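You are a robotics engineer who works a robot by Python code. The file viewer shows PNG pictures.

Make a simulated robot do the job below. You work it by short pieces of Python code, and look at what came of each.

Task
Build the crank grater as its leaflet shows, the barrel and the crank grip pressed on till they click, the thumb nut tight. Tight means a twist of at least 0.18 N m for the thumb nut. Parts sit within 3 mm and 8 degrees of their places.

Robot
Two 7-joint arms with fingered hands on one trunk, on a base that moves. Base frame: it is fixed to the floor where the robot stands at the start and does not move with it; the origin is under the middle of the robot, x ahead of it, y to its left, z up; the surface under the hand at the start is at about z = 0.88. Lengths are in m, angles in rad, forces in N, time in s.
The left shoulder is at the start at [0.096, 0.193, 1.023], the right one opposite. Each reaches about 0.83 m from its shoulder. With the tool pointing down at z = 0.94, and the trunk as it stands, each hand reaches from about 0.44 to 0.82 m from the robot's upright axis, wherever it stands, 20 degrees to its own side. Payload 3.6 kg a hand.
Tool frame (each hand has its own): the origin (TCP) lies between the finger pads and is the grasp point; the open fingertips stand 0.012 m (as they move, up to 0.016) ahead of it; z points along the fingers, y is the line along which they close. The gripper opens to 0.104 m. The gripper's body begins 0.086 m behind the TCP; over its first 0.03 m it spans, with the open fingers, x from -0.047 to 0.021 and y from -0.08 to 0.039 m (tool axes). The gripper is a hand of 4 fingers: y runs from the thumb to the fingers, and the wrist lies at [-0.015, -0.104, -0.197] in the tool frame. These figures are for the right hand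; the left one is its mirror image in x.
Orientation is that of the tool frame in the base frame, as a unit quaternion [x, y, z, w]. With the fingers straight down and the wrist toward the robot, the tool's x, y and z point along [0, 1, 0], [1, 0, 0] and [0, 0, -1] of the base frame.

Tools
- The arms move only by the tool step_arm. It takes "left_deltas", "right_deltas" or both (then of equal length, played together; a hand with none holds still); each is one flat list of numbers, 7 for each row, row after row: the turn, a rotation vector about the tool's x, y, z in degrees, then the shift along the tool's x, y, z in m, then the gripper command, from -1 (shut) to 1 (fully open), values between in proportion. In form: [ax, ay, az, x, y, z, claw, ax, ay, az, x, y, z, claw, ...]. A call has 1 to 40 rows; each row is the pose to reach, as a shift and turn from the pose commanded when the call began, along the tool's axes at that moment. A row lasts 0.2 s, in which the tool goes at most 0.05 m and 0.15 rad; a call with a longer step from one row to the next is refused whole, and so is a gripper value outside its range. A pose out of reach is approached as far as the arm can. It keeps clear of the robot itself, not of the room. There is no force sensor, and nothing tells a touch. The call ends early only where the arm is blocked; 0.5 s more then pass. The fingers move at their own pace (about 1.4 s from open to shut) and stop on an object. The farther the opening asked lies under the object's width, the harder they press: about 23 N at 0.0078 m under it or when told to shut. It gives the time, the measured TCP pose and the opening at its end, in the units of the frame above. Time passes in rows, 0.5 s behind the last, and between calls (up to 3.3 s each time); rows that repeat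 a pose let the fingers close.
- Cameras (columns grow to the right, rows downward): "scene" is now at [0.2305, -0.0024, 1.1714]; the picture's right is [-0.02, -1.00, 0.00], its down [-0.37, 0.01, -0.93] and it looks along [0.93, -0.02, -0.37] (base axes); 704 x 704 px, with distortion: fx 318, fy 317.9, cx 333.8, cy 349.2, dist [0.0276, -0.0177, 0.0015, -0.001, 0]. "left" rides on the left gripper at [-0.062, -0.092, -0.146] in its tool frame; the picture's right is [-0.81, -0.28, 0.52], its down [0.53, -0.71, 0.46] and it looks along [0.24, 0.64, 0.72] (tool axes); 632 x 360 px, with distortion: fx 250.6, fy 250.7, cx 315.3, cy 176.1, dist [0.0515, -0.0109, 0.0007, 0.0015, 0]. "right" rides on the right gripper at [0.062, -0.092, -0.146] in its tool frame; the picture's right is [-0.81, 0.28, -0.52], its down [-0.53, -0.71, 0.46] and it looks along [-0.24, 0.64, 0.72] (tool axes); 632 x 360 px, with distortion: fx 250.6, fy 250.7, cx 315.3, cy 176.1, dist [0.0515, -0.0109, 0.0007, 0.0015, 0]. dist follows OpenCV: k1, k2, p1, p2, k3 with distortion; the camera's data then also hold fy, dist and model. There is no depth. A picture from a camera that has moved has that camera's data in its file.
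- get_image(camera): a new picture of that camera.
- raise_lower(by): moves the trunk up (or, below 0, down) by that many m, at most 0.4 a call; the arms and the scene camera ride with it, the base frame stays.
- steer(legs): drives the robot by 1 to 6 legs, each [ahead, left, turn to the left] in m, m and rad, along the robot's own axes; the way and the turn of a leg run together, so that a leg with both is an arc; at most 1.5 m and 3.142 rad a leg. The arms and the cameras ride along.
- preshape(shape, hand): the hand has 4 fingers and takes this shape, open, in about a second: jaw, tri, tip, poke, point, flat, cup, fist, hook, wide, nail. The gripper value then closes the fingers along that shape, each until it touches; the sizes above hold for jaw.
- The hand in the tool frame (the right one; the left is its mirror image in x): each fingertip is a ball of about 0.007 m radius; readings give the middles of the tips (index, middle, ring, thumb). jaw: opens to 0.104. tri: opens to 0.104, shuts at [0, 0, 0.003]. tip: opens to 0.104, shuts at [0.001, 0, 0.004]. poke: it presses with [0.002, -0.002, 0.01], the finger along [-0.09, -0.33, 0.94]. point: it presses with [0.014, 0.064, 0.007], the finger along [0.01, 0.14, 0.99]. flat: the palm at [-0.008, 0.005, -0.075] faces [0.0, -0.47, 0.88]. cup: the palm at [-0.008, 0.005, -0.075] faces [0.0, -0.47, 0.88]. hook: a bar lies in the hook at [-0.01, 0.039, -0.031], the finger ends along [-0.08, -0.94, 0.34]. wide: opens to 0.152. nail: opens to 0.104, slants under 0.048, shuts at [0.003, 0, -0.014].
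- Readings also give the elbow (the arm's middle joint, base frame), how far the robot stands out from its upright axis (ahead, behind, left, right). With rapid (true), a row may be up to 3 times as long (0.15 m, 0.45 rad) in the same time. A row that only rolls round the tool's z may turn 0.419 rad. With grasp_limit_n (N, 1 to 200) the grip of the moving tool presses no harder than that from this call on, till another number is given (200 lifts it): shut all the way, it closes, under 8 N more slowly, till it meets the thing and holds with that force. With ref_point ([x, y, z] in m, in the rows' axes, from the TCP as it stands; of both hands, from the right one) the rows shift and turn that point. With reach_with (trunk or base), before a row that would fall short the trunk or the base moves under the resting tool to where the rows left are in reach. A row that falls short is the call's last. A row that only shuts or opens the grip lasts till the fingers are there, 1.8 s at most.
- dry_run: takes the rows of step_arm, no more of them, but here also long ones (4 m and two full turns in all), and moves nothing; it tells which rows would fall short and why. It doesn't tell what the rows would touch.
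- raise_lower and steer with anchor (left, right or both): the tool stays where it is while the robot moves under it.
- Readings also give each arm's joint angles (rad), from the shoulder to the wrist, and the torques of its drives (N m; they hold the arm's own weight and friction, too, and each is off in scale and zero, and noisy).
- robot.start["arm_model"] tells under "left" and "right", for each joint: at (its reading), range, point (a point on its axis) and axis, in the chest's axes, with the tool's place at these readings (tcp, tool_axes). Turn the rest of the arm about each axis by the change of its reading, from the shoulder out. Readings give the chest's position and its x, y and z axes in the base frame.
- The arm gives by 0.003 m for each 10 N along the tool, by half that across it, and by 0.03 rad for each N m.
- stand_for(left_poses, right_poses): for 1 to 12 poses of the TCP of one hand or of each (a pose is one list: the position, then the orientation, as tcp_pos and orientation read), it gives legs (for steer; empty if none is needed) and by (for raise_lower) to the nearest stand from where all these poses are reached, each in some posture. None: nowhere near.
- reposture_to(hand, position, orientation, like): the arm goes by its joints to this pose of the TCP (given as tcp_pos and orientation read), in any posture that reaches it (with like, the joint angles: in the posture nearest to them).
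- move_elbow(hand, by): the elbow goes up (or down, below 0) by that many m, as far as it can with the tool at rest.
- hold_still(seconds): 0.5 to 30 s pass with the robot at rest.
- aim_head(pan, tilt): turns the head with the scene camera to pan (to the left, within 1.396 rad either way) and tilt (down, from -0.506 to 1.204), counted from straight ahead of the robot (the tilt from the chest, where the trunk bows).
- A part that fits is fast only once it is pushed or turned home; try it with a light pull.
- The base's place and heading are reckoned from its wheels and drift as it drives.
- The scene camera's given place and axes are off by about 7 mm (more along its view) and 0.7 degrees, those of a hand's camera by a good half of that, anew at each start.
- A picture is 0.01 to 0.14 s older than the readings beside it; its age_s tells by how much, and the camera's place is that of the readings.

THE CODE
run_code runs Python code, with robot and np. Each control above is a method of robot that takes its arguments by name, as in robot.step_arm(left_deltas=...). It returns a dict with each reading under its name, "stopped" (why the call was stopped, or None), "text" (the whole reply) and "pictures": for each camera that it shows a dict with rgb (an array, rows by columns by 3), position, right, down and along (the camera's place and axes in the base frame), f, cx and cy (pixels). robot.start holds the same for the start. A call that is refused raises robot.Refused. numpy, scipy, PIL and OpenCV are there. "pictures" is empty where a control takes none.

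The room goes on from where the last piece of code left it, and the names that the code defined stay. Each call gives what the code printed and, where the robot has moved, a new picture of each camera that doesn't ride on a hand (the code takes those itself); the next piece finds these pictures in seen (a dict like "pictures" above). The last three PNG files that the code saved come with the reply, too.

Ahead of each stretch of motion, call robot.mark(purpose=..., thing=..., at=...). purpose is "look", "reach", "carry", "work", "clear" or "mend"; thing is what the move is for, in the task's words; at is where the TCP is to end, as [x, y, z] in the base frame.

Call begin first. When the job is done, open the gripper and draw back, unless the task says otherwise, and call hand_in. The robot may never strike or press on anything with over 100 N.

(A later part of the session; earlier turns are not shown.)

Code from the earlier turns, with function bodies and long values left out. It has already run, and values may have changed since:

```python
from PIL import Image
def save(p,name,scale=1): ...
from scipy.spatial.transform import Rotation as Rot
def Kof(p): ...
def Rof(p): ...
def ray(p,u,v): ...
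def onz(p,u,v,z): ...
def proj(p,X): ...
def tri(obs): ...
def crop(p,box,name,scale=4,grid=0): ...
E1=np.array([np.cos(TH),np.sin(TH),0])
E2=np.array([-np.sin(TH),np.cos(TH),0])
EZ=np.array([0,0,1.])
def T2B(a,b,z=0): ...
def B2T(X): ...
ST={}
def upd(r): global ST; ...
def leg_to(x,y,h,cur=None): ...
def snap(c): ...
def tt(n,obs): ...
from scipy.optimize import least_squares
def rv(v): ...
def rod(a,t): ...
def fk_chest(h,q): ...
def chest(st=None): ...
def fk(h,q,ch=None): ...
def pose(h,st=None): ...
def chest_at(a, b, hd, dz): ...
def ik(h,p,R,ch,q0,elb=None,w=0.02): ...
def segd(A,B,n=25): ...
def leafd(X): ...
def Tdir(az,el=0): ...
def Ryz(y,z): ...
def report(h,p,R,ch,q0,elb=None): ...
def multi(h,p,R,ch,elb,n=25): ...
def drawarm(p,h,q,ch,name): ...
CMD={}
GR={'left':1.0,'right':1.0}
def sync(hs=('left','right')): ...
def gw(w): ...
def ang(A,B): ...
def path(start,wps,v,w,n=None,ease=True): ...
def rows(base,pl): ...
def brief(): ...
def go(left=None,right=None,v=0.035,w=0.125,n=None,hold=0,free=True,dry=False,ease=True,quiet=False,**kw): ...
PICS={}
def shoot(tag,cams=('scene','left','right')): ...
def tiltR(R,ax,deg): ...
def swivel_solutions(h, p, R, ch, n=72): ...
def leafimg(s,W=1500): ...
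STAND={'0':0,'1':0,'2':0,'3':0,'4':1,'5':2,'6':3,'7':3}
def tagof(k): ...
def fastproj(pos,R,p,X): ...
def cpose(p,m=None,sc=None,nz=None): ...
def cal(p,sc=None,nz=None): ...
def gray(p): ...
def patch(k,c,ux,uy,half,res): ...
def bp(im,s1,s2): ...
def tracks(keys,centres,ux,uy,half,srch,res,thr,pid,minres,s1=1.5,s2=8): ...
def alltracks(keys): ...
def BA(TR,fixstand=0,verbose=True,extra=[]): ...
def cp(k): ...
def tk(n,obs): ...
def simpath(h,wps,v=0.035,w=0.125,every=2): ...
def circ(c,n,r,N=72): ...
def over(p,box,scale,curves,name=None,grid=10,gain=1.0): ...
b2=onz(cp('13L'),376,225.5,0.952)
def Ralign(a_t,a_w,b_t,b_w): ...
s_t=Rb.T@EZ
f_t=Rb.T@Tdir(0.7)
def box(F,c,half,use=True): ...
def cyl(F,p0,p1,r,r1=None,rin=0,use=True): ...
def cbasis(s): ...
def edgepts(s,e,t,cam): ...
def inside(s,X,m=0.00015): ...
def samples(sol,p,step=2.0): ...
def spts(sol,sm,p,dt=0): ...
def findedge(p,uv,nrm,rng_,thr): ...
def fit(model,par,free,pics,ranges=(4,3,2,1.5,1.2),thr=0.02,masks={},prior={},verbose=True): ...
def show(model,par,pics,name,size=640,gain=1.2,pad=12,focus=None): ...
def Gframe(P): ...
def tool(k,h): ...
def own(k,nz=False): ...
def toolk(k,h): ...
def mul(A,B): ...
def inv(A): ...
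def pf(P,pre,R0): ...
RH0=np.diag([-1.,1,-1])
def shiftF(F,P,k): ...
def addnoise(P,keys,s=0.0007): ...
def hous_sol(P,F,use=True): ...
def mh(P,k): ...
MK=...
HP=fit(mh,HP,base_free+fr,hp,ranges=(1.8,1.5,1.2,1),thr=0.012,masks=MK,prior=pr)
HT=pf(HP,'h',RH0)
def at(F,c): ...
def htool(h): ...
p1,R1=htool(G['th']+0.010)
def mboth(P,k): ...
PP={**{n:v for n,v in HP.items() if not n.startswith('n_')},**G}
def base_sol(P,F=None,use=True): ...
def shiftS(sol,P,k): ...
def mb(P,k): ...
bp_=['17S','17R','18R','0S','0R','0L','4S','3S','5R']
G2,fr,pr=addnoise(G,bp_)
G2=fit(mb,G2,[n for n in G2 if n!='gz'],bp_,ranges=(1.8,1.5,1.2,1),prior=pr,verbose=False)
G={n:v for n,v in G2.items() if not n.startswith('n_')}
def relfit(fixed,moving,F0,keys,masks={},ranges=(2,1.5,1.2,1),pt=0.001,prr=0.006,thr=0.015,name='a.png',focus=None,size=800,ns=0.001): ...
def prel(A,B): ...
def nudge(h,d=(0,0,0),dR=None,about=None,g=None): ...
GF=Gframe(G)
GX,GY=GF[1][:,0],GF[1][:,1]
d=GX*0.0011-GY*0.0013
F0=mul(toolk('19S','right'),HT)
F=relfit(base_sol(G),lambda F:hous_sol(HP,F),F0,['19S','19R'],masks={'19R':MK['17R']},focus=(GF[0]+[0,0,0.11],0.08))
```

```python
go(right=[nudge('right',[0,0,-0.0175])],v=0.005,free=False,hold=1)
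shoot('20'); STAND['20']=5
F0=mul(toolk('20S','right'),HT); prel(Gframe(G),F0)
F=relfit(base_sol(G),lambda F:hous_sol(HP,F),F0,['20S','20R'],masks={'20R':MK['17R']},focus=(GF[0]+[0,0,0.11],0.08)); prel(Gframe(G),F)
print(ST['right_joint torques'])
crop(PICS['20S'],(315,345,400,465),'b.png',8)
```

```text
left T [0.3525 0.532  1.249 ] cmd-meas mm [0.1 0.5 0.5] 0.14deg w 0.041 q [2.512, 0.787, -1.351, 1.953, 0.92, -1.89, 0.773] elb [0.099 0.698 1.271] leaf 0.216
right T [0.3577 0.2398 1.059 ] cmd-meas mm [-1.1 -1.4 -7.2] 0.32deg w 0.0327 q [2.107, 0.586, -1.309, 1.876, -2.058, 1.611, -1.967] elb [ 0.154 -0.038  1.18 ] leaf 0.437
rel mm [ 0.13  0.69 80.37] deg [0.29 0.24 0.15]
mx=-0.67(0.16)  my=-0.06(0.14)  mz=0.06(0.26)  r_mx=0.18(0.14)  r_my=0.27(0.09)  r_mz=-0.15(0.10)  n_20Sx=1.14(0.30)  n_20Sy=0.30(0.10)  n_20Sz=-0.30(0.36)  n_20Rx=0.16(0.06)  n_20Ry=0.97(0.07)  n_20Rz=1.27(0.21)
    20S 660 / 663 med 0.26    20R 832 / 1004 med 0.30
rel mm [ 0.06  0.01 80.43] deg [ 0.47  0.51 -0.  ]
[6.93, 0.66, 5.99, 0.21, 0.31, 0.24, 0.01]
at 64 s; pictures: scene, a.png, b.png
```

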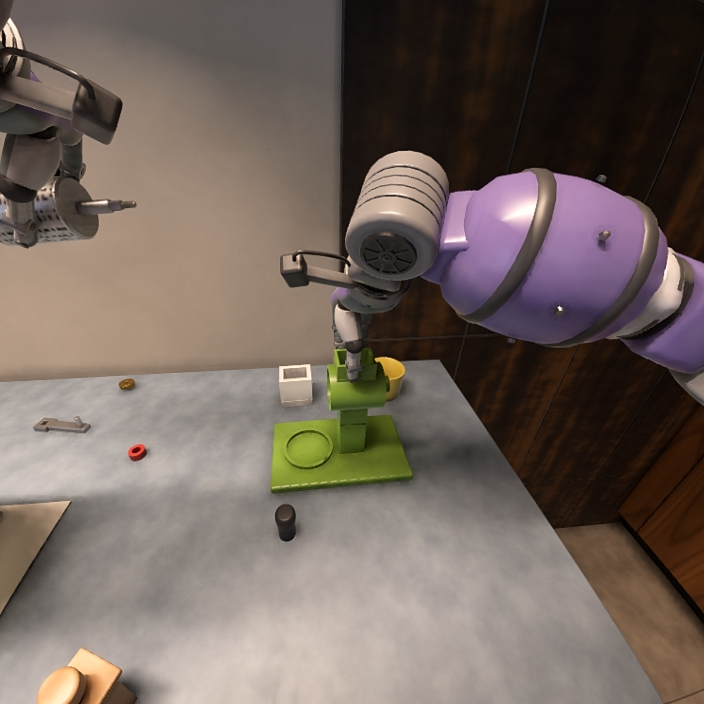

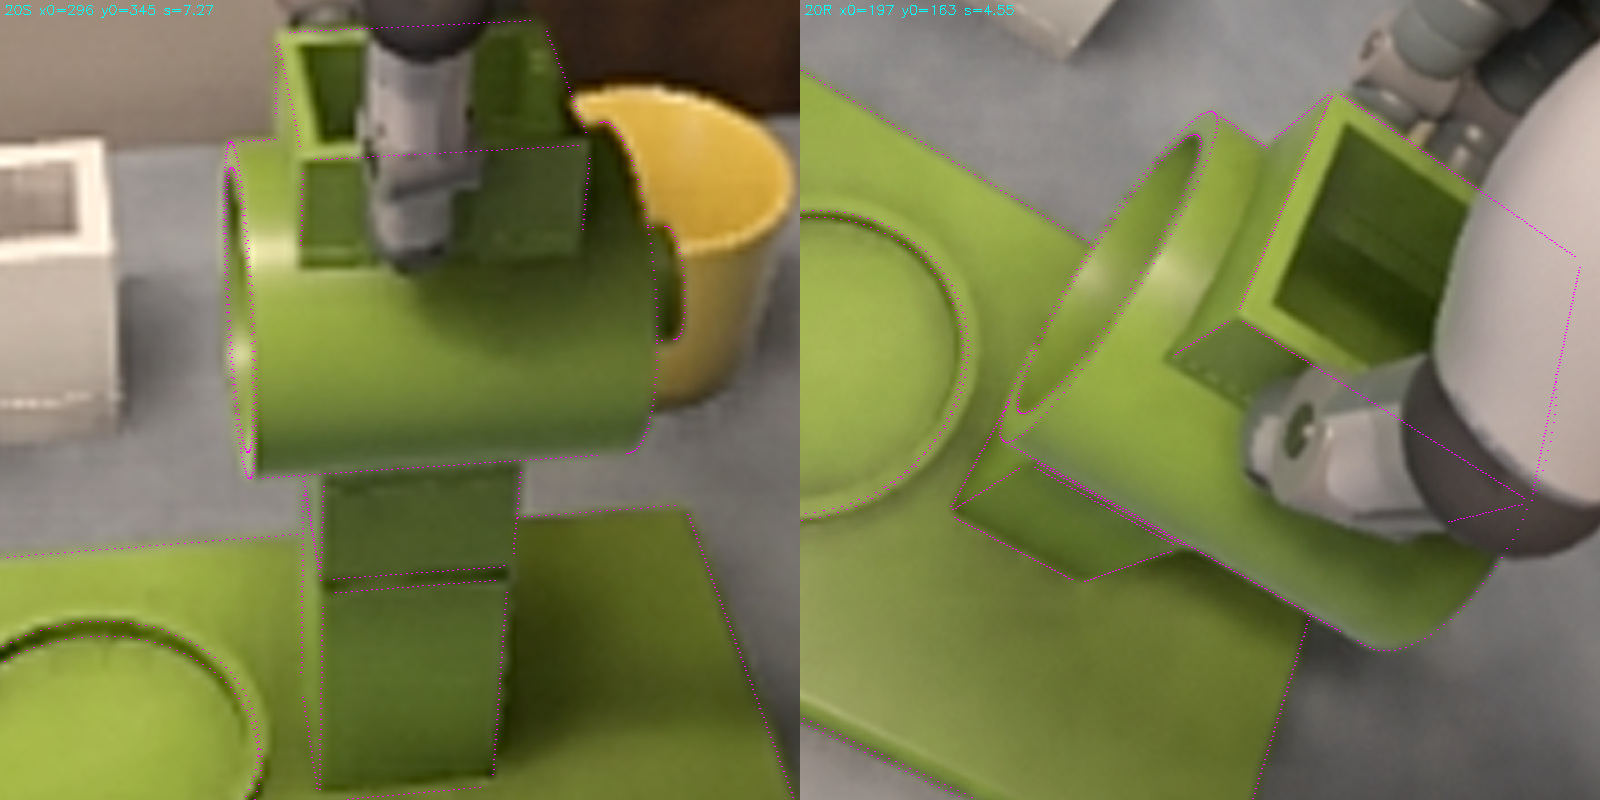

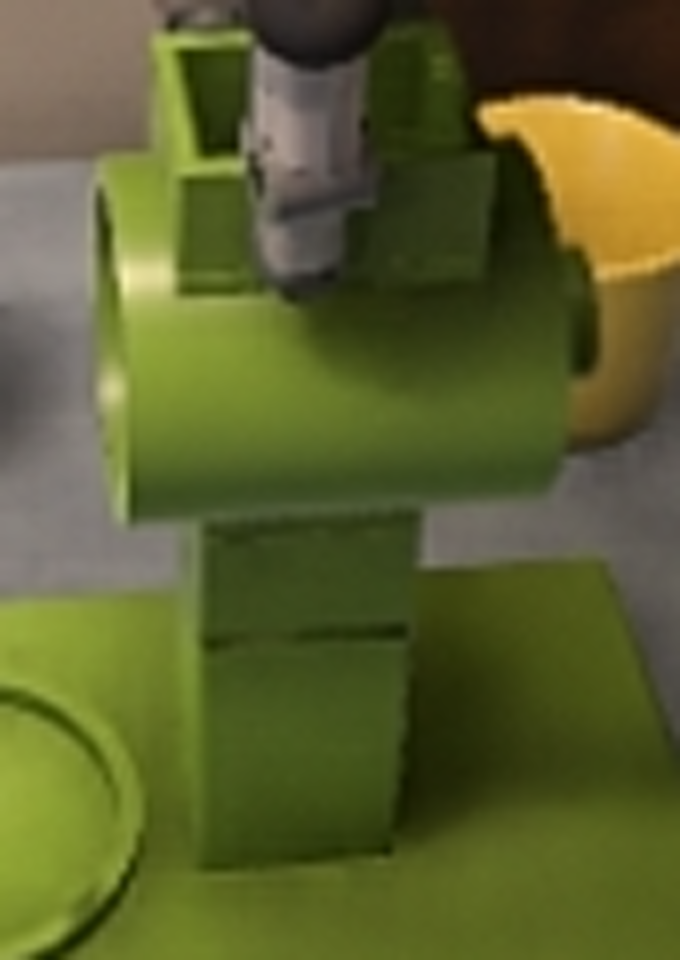

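```python
def jac(h,st=None):
    st=st or ST; q=np.array(st[h+'_joint angles']); ch=chest(st); p,R,_=fk(h,q,ch); J=np.zeros((6,7))
    for i in range(7):
        qq=q.copy(); qq[i]+=1e-5; p2,R2,_=fk(h,qq,ch); J[:3,i]=(p2-p)/1e-5; J[3:,i]=Rot.from_matrix(R2@R.T).as_rotvec()/1e-5
    return J
def force(h,ref):
    dt=np.array(ST[h+'_joint torques'])-np.array(ref[h+'_joint torques']); J=jac(h); w=1/np.array([1,.6,.8,.4,.12,.12,.05])
    F=np.linalg.lstsq(J[:3].T*w[:,None],dt*w,rcond=None)[0]; print(h,'dtau',np.round(dt,2),'push N (a,b,z)',np.round([F@E1,F@E2,F[2]],1)); return F
force('right',PICS['18S']['st'])
go(right=[nudge('right',[0,0,-0.006])],v=0.003,free=False,hold=1)
shoot('21'); STAND['21']=5
F0=mul(toolk('21S','right'),HT); prel(Gframe(G),F0)
F=relfit(base_sol(G),lambda F:hous_sol(HP,F),F0,['21S','21R'],masks={'21R':MK['17R']},focus=(GF[0]+[0,0,0.11],0.08),pt=0.002); prel(Gframe(G),F)
force('right',PICS['18S']['st'])
crop(PICS['21S'],(315,345,400,465),'b.png',8)
```

```text
right dtau [-5.05  1.14 -5.24  0.1   0.87  0.7  -0.08] push N (a,b,z) [  0.8  -0.8 -11.9]
left T [0.3517 0.5314 1.2499] cmd-meas mm [ 1.   1.1 -0.4] 0.14deg w 0.041 q [2.512, 0.787, -1.351, 1.953, 0.92, -1.89, 0.773] elb [0.1   0.698 1.272] leaf 0.217
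right T [0.3572 0.2396 1.0565] cmd-meas mm [ -0.5  -1.2 -10.7] 0.59deg w 0.0332 q [2.101, 0.586, -1.312, 1.88, -2.065, 1.604, -1.963] elb [ 0.154 -0.037  1.18 ] leaf 0.435
rel mm [-0.51  0.87 78.19] deg [0.46 0.28 0.29]
mx=-0.30(0.18)  my=-0.43(0.14)  mz=0.46(0.26)  r_mx=0.18(0.16)  r_my=-0.35(0.09)  r_mz=-0.38(0.10)  n_21Sx=1.13(0.30)  n_21Sy=-0.03(0.09)  n_21Sz=-0.02(0.36)  n_21Rx=-0.01(0.06)  n_21Ry=-0.42(0.06)  n_21Rz=0.91(0.20)
    21S 651 / 656 med 0.27    21R 837 / 1002 med 0.29
rel mm [-0.16  0.48 78.64] deg [ 0.64 -0.06 -0.09]
right dtau [-6.9   0.66 -8.03 -0.03  1.43  1.33 -0.14] push N (a,b,z) [ -0.   -1.8 -17.4]
at 65 s; pictures: scene, a.png, b.png
```

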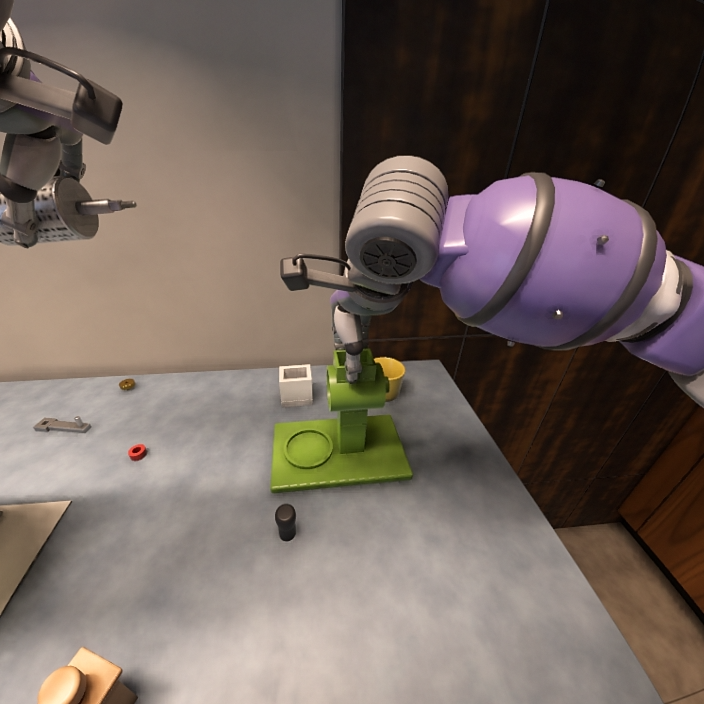

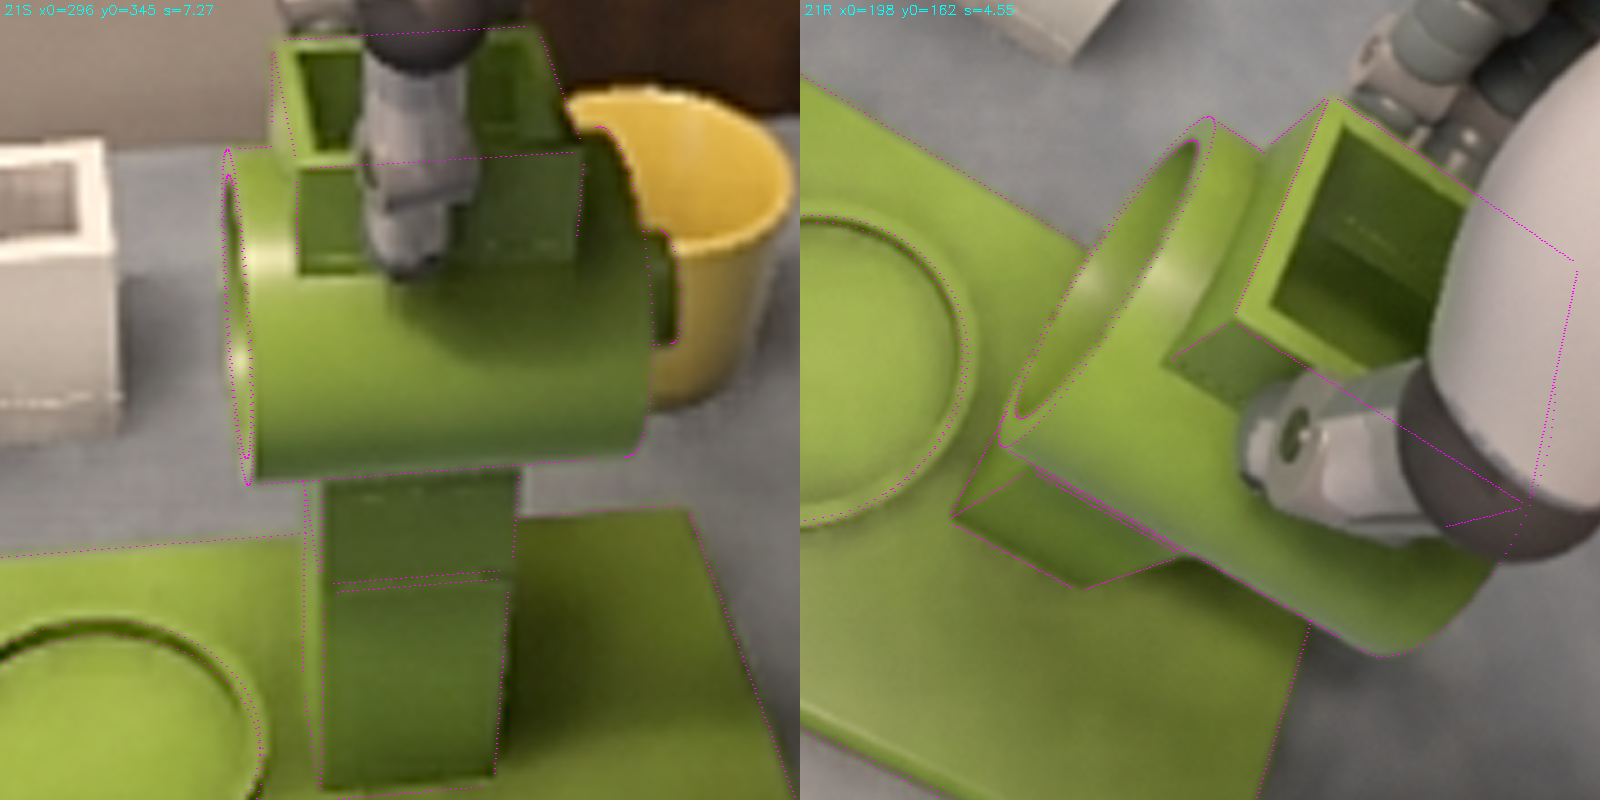

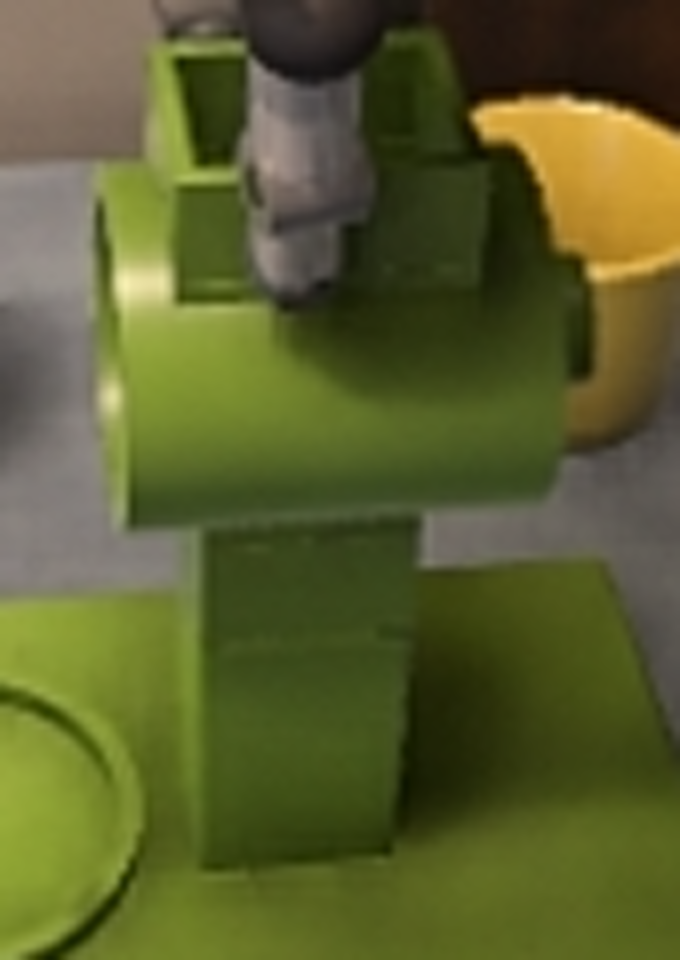

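```python
go(right=[nudge('right',[0,0,-0.003])],v=0.003,free=False,hold=1,quiet=True)
shoot('22'); STAND['22']=5; force('right',PICS['18S']['st'])
go(right=[nudge('right',[0,0,0.0165])],v=0.006,free=False,hold=1)
shoot('23'); STAND['23']=5; force('right',PICS['18S']['st'])
for t in('22','23'):
    F0=mul(toolk(t+'S','right'),HT); prel(Gframe(G),F0)
    F=relfit(base_sol(G),lambda F:hous_sol(HP,F),F0,[t+'S',t+'R'],masks={t+'R':MK['17R']},name=None,pt=0.002); prel(Gframe(G),F)
Image.fromarray(np.hstack([crop(PICS[t+'S'],(265,345,420,500),'/tmp/x.png',5) for t in('22','23')])).save('b.png')
```

```text
right dtau [ -8.96   0.65 -10.09  -0.19   1.87   1.42  -0.16] push N (a,b,z) [  0.6  -1.2 -22.7]
left T [0.353  0.5323 1.2491] cmd-meas mm [-0.4  0.2  0.4] 0.11deg w 0.0412 q [2.513, 0.787, -1.349, 1.953, 0.92, -1.89, 0.773] elb [0.101 0.698 1.271] leaf 0.215
right T [0.3573 0.2386 1.0588] cmd-meas mm [-0.7 -0.3  0.5] 0.37deg w 0.0326 q [2.107, 0.586, -1.309, 1.874, -2.053, 1.613, -1.97] elb [ 0.155 -0.038  1.18 ] leaf 0.437
right dtau [ 2.01  0.58  1.95 -0.33 -0.37  0.11 -0.02] push N (a,b,z) [-0.7 -1.4  4.7]
rel mm [-0.56  1.48 77.57] deg [0.63 0.33 0.27]
mx=-0.51(0.16)  my=-0.49(0.14)  mz=1.05(0.27)  r_mx=0.36(0.13)  r_my=-0.41(0.09)  r_mz=-0.31(0.10)  n_22Sx=0.98(0.30)  n_22Sy=-0.03(0.10)  n_22Sz=0.02(0.37)  n_22Rx=0.79(0.06)  n_22Ry=0.28(0.07)  n_22Rz=0.30(0.20)
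    22S 648 / 656 med 0.29    22R 813 / 1001 med 0.27
rel mm [-0.19  0.88 78.62] deg [ 0.99 -0.08 -0.04]
rel mm [ 1.19  0.73 79.4 ] deg [-0.06  0.16  0.24]
mx=-0.05(0.18)  my=1.17(0.14)  mz=-1.01(0.26)  r_mx=0.22(0.16)  r_my=0.19(0.09)  r_mz=-0.61(0.10)  n_23Sx=1.24(0.30)  n_23Sy=-0.03(0.10)  n_23Sz=-0.39(0.36)  n_23Rx=0.95(0.06)  n_23Ry=0.07(0.07)  n_23Rz=-0.05(0.20)
    23S 653 / 657 med 0.28    23R 828 / 999 med 0.29
rel mm [ 0.04  0.93 78.39] deg [ 0.16  0.35 -0.37]
at 67 s; pictures: scene, x.png, b.png
```

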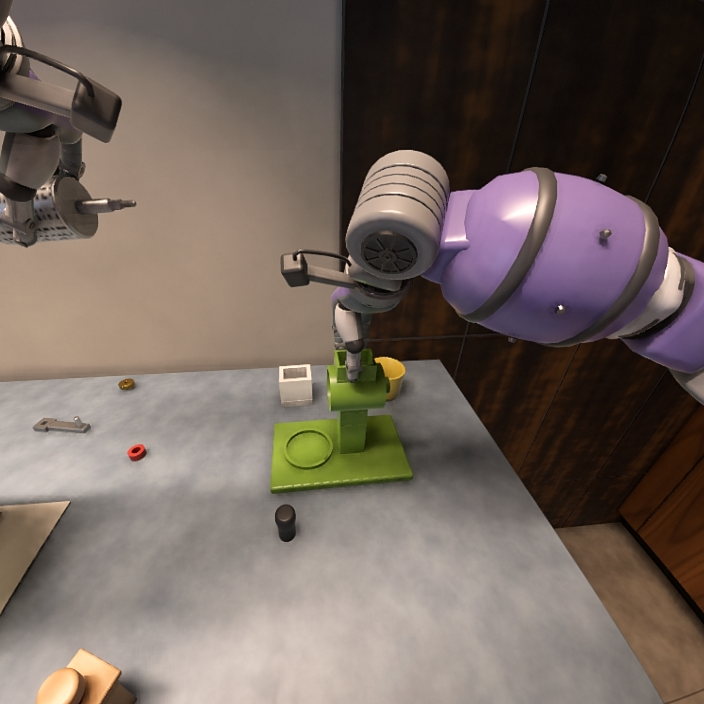

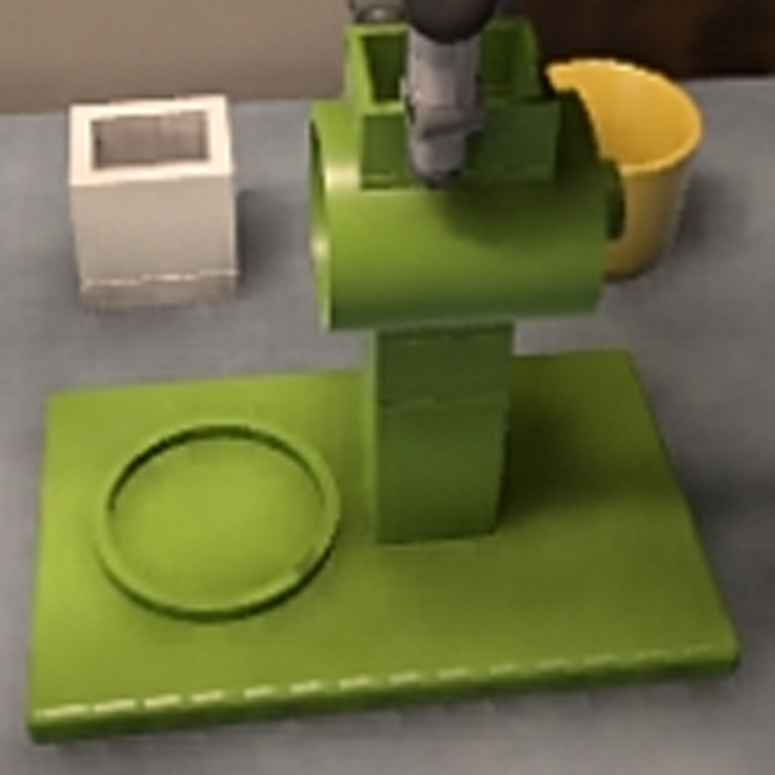

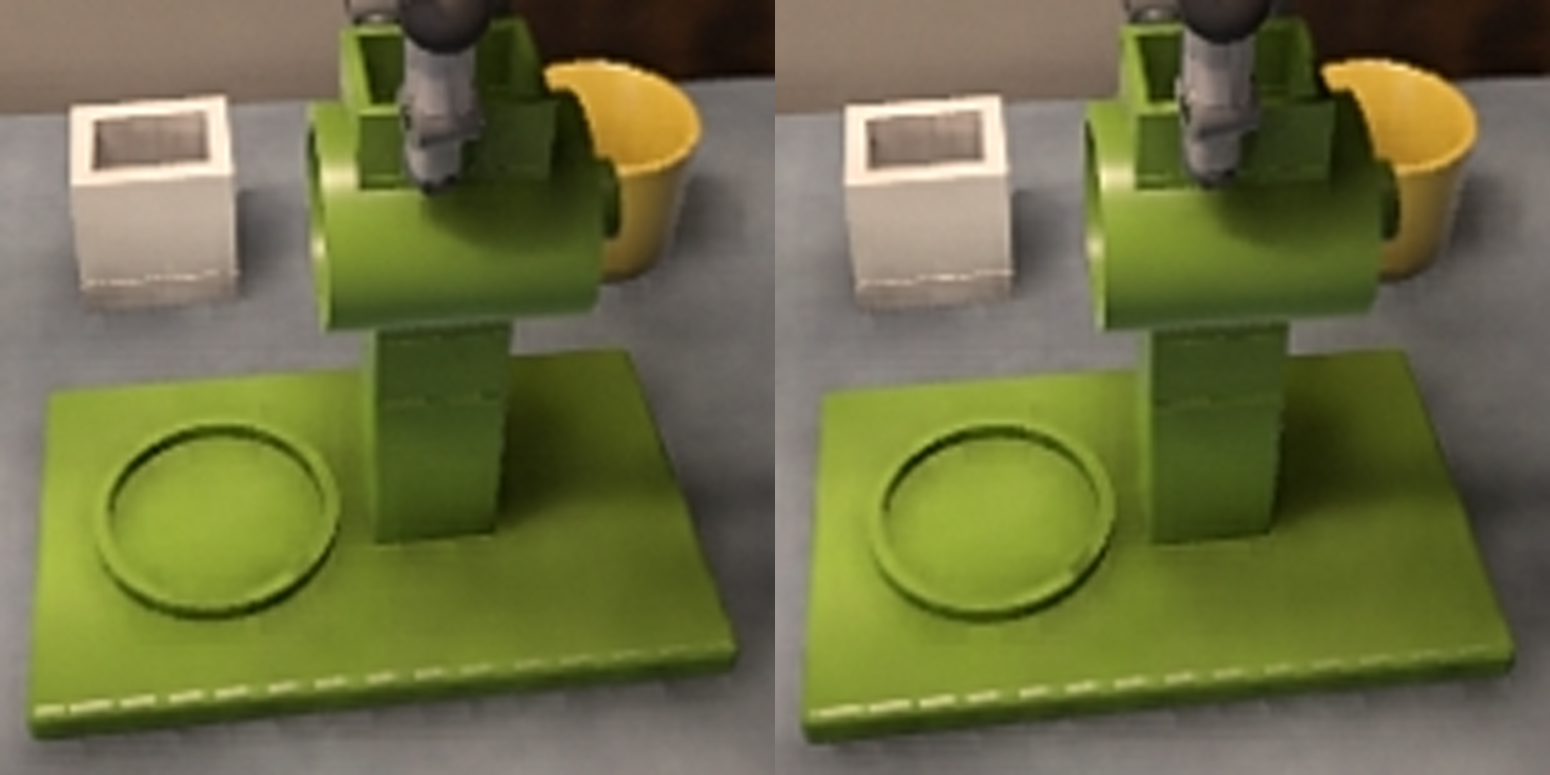

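```python
def barrel_sol(P,F,use=True):
    return [cyl(F,[-P['dL'],0,0],[0,0,0],P['dr'],use=use),
      cyl(F,[0,0,0],[P['s1'],0,0],P['sr'],use=use),
      box(F,[(P['s1']+P['s2'])/2,0,0],[(P['s2']-P['s1'])/2,P['sq']/2,P['sq']/2],use),
      cyl(F,[P['s2'],0,0],[P['s3'],0,0],P['tr'],use=use)]
RB0=np.array([s_t,f_t,np.cross(s_t,f_t)]).T
F13=(b2,np.array([EZ,Tdir(0.7),np.cross(EZ,Tdir(0.7))]).T)
t0_=mul(inv(toolk('15L','left')),F13)[0]
BP=dict(bx=t0_[0],by=t0_[1],bz=t0_[2],r_bx=0,r_by=0,r_bz=0,dL=0.071,dr=0.0255,sr=0.0055,s1=0.026,s2=0.034,sq=0.008,s3=0.048,tr=0.003,ta=0.5492,tb=0.9469,tz=0.952,r_t=0.012)
def mbar(P,k):
    if tagof(k) in('13','14'): F=(T2B(P['ta'],P['tb'],P['tz']),rod(EZ,P['r_t']-0.012)@F13[1])
    else: F=mul(toolk(k,'left'),pf(P,'b',RB0))
    return shiftS(barrel_sol(P,F),P,k)
def ptfit(model_pts,par,free,obs):
    def f(x):
        q=dict(par); q.update(zip(free,x)); return np.concatenate([proj(p,model_pts(q,k)[n])[0]-[u,v] for k,p,n,u,v in obs]+[(x-[par[n] for n in free])*5])
    s=least_squares(f,[par[n] for n in free],x_scale=1e-3); q=dict(par); q.update(zip(free,s.x)); print(np.round(s.fun[:2*len(obs)],1)); return q
crop(PICS['23S'],(0,160,150,260),'a.png',8,grid=10)
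crop(PICS['23L'],(280,110,400,290),'b.png',6,grid=10)
bpics={k:own(k) for k in['23S','23L','16S','13L','14L']}
show(mbar,BP,bpics,'c.png')
```

```text
at 67 s; pictures: a.png, b.png, c.png
```

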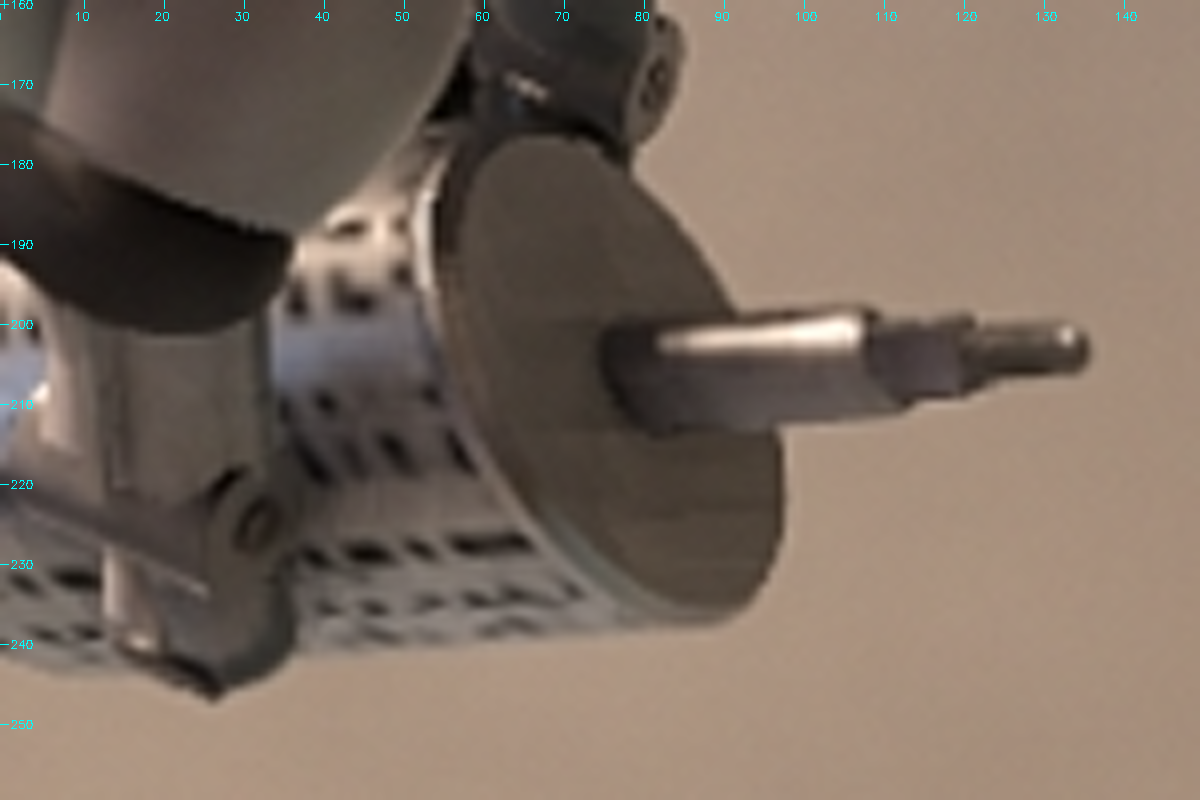

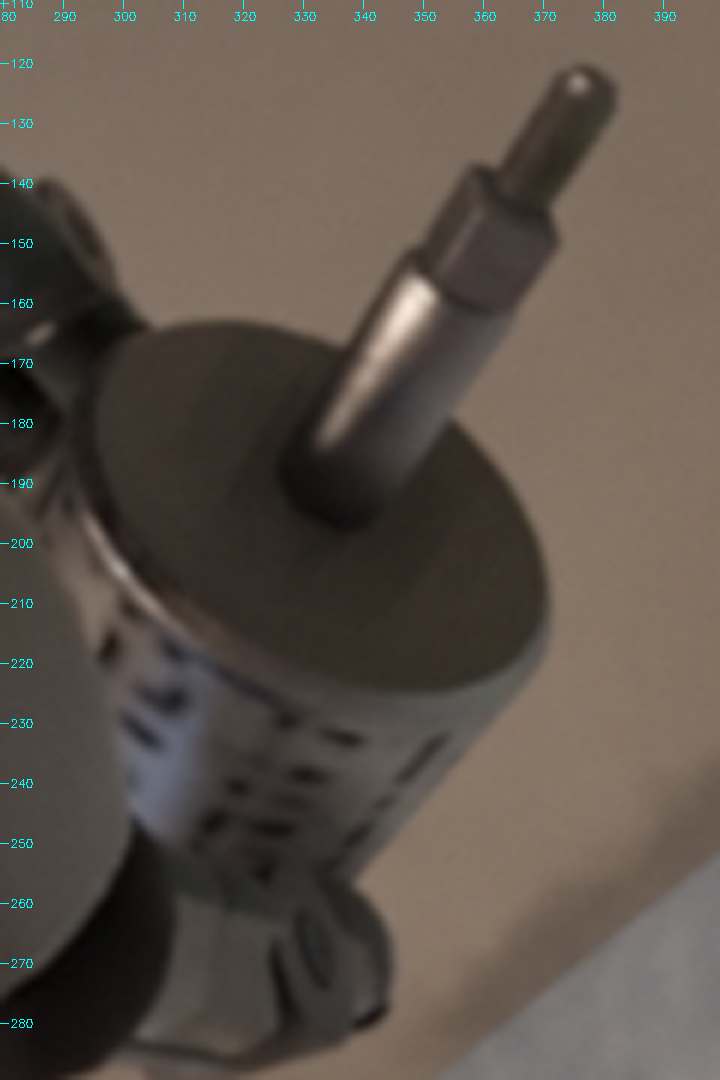

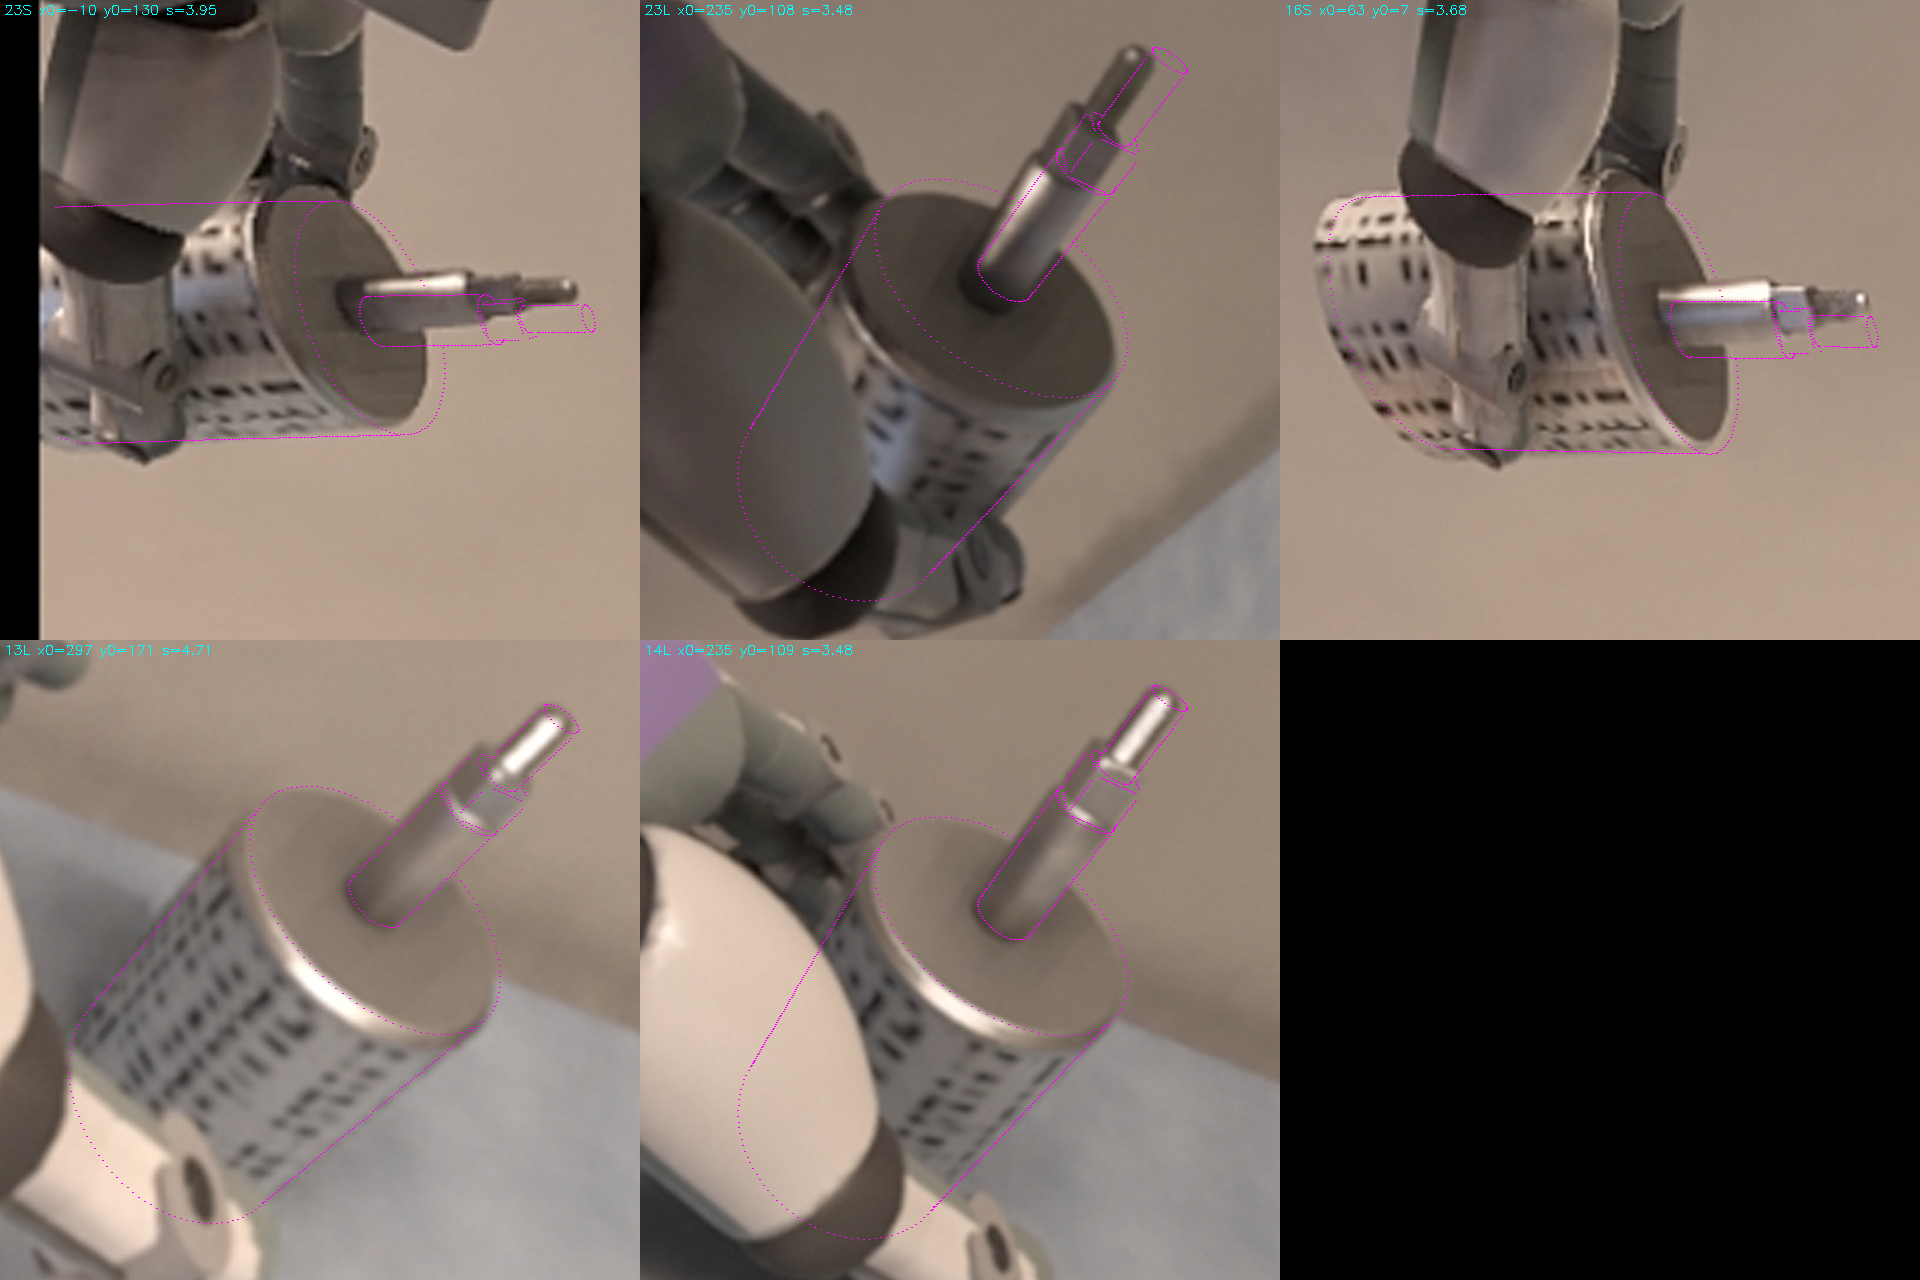

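```python
def bpts(P,k):
    F=mul(toolk(k,'left'),pf(P,'b',RB0)); return {'base':F[0],'tip':at(F,[P['s3'],0,0])[0]}
BP=ptfit(bpts,BP,['bx','by','bz','r_by','r_bz'],[('23L',bpics['23L'],'base',335.5,189),('23L',bpics['23L'],'tip',377.5,122.5),('23S',bpics['23S'],'base',79.5,206.5),('23S',bpics['23S'],'tip',134.5,203)])
LM=[[(0,150),(262,120),(290,175),(292,200),(303,245),(335,252),(350,265),(345,300),(0,360)]]
MKB={'23L':LM,'14L':[[(0,150),(262,120),(285,185),(303,245),(335,270),(355,290),(345,310),(0,360)]],'13L':[[(290,240),(312,256),(355,288),(355,315),(290,315)]],'23S':[[(0,150),(60,150),(55,180),(36,200),(38,250),(10,250),(0,200)]],'16S':[[(90,0),(150,0),(145,62),(132,75),(132,140),(100,140),(95,65)]]}
BP,fr,pr=addnoise(BP,['23S','16S','13L'])
BP['r_bx']=0.1
BP=fit(mbar,BP,[n for n in BP],bpics,ranges=(2.5,2,1.5,1.2,1),thr=0.01,masks=MKB,prior=pr)
show(mbar,BP,bpics,'c.png')
```

```text
[-1.   0.6  0.1  0.   1.2  0.5  0.  -0.2]
bx=-28.68(0.14)  by=-1.51(0.38)  bz=-22.97(0.52)  r_bx=-3.55(1.44)  r_by=-2.96(0.08)  r_bz=0.09(0.16)  dL=71.32(0.29)  dr=25.21(0.09)  sr=5.90(0.05)  s1=28.61(0.15)  s2=37.16(0.17)  sq=7.99(0.12)  s3=49.00(0.22)  tr=2.82(0.05)  ta=550.54(0.50)  tb=947.00(0.23)  tz=949.97(0.37)  r_t=0.61(1.45)  n_23Sx=0.09(0.50)  n_23Sy=0.13(0.42)  n_23Sz=0.84(0.18)  n_16Sx=-0.07(0.65)  n_16Sy=-0.76(0.13)  n_16Sz=-0.08(0.20)  n_13Lx=-0.81(0.40)  n_13Ly=-0.21(0.25)  n_13Lz=0.56(0.29)
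    23S 187 / 230 med 0.26    23L 252 / 349 med 0.19    16S 230 / 280 med 0.28    13L 209 / 257 med 0.31    14L 257 / 340 med 0.21
at 67 s; pictures: c.png
```

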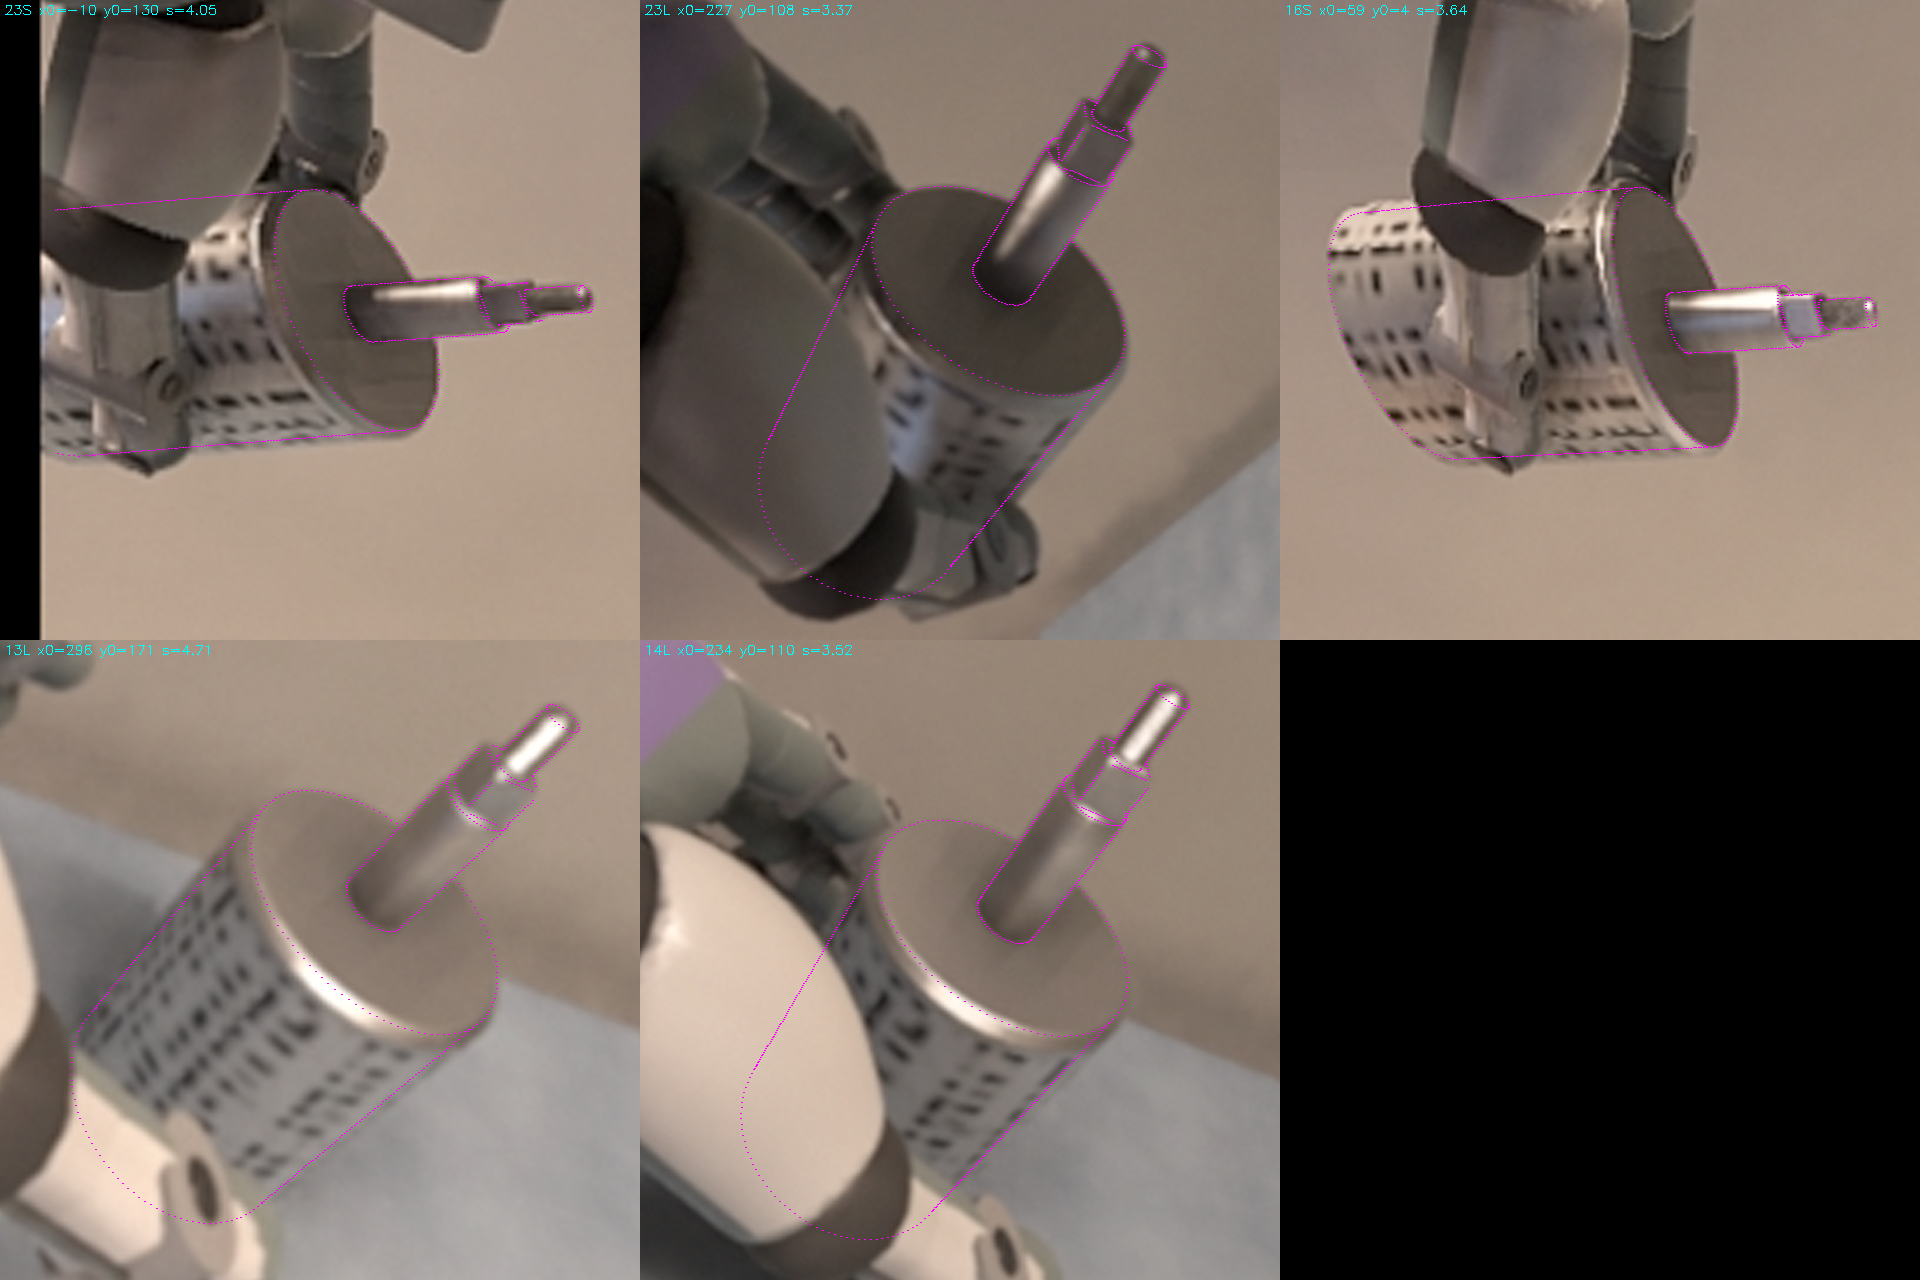

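```python
BT=pf(BP,'b',RB0); BP={n:v for n,v in BP.items() if not n.startswith('n_')}
def mprev(P,k):
    F=mul(toolk(k,'left'),BT); F=(F[0],F[1]@rod(np.array([1.,0,0]),-np.radians(P['roll'])))
    return hous_sol(HP,at(F,[-P['d']-HP['x0'],0,-HP['ah']]))
print('y_tool in barrel frame',BT[1].T@[0,1,0],'z',BT[1].T@[0,0,1],'tcp',inv(BT)[0])
vp={k:own(k) for k in['23S','16S','23L']}
show(mprev,dict(d=0.024,roll=-20),vp,'a.png',pad=50)
for n,o in [('idxPIP',[('23S',81.5,169),('23L',291,147),('16S',167,51)]),('thumbIP',[('23S',31.5,224),('23L',331.5,267.5),('16S',126,109)])]:
    ps=[]
    for k,u,v in o:
        p=own(k); Fi=inv(mul(toolk(k,'left'),BT)); R=Fi[1]@p['R0']; p.update(position=Fi[0]+Fi[1]@p['position'],right=R[:,0],down=R[:,1],along=R[:,2],R0=R); ps.append((p,u,v))
    print(n,tri(ps))
crop(PICS['23S'],(0,0,200,270),'b.png',4,grid=20)
```

```text
y_tool in barrel frame [0.0201 0.9215 0.3878] z [-0.5406  0.3363 -0.7712] tcp [-0.0365  0.0036 -0.0026]
idxPIP (array([-0.0133,  0.0488,  0.032 ]), [array([-0.6,  1.5]), array([-0.5, -0.5]), array([ 0.6, -1.2])])
thumbIP (array([-0.0198, -0.0384, -0.0086]), [array([0.4, 1.2]), array([-0.6,  0.1]), array([ 0., -1.])])
at 67 s; pictures: a.png, b.png
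```

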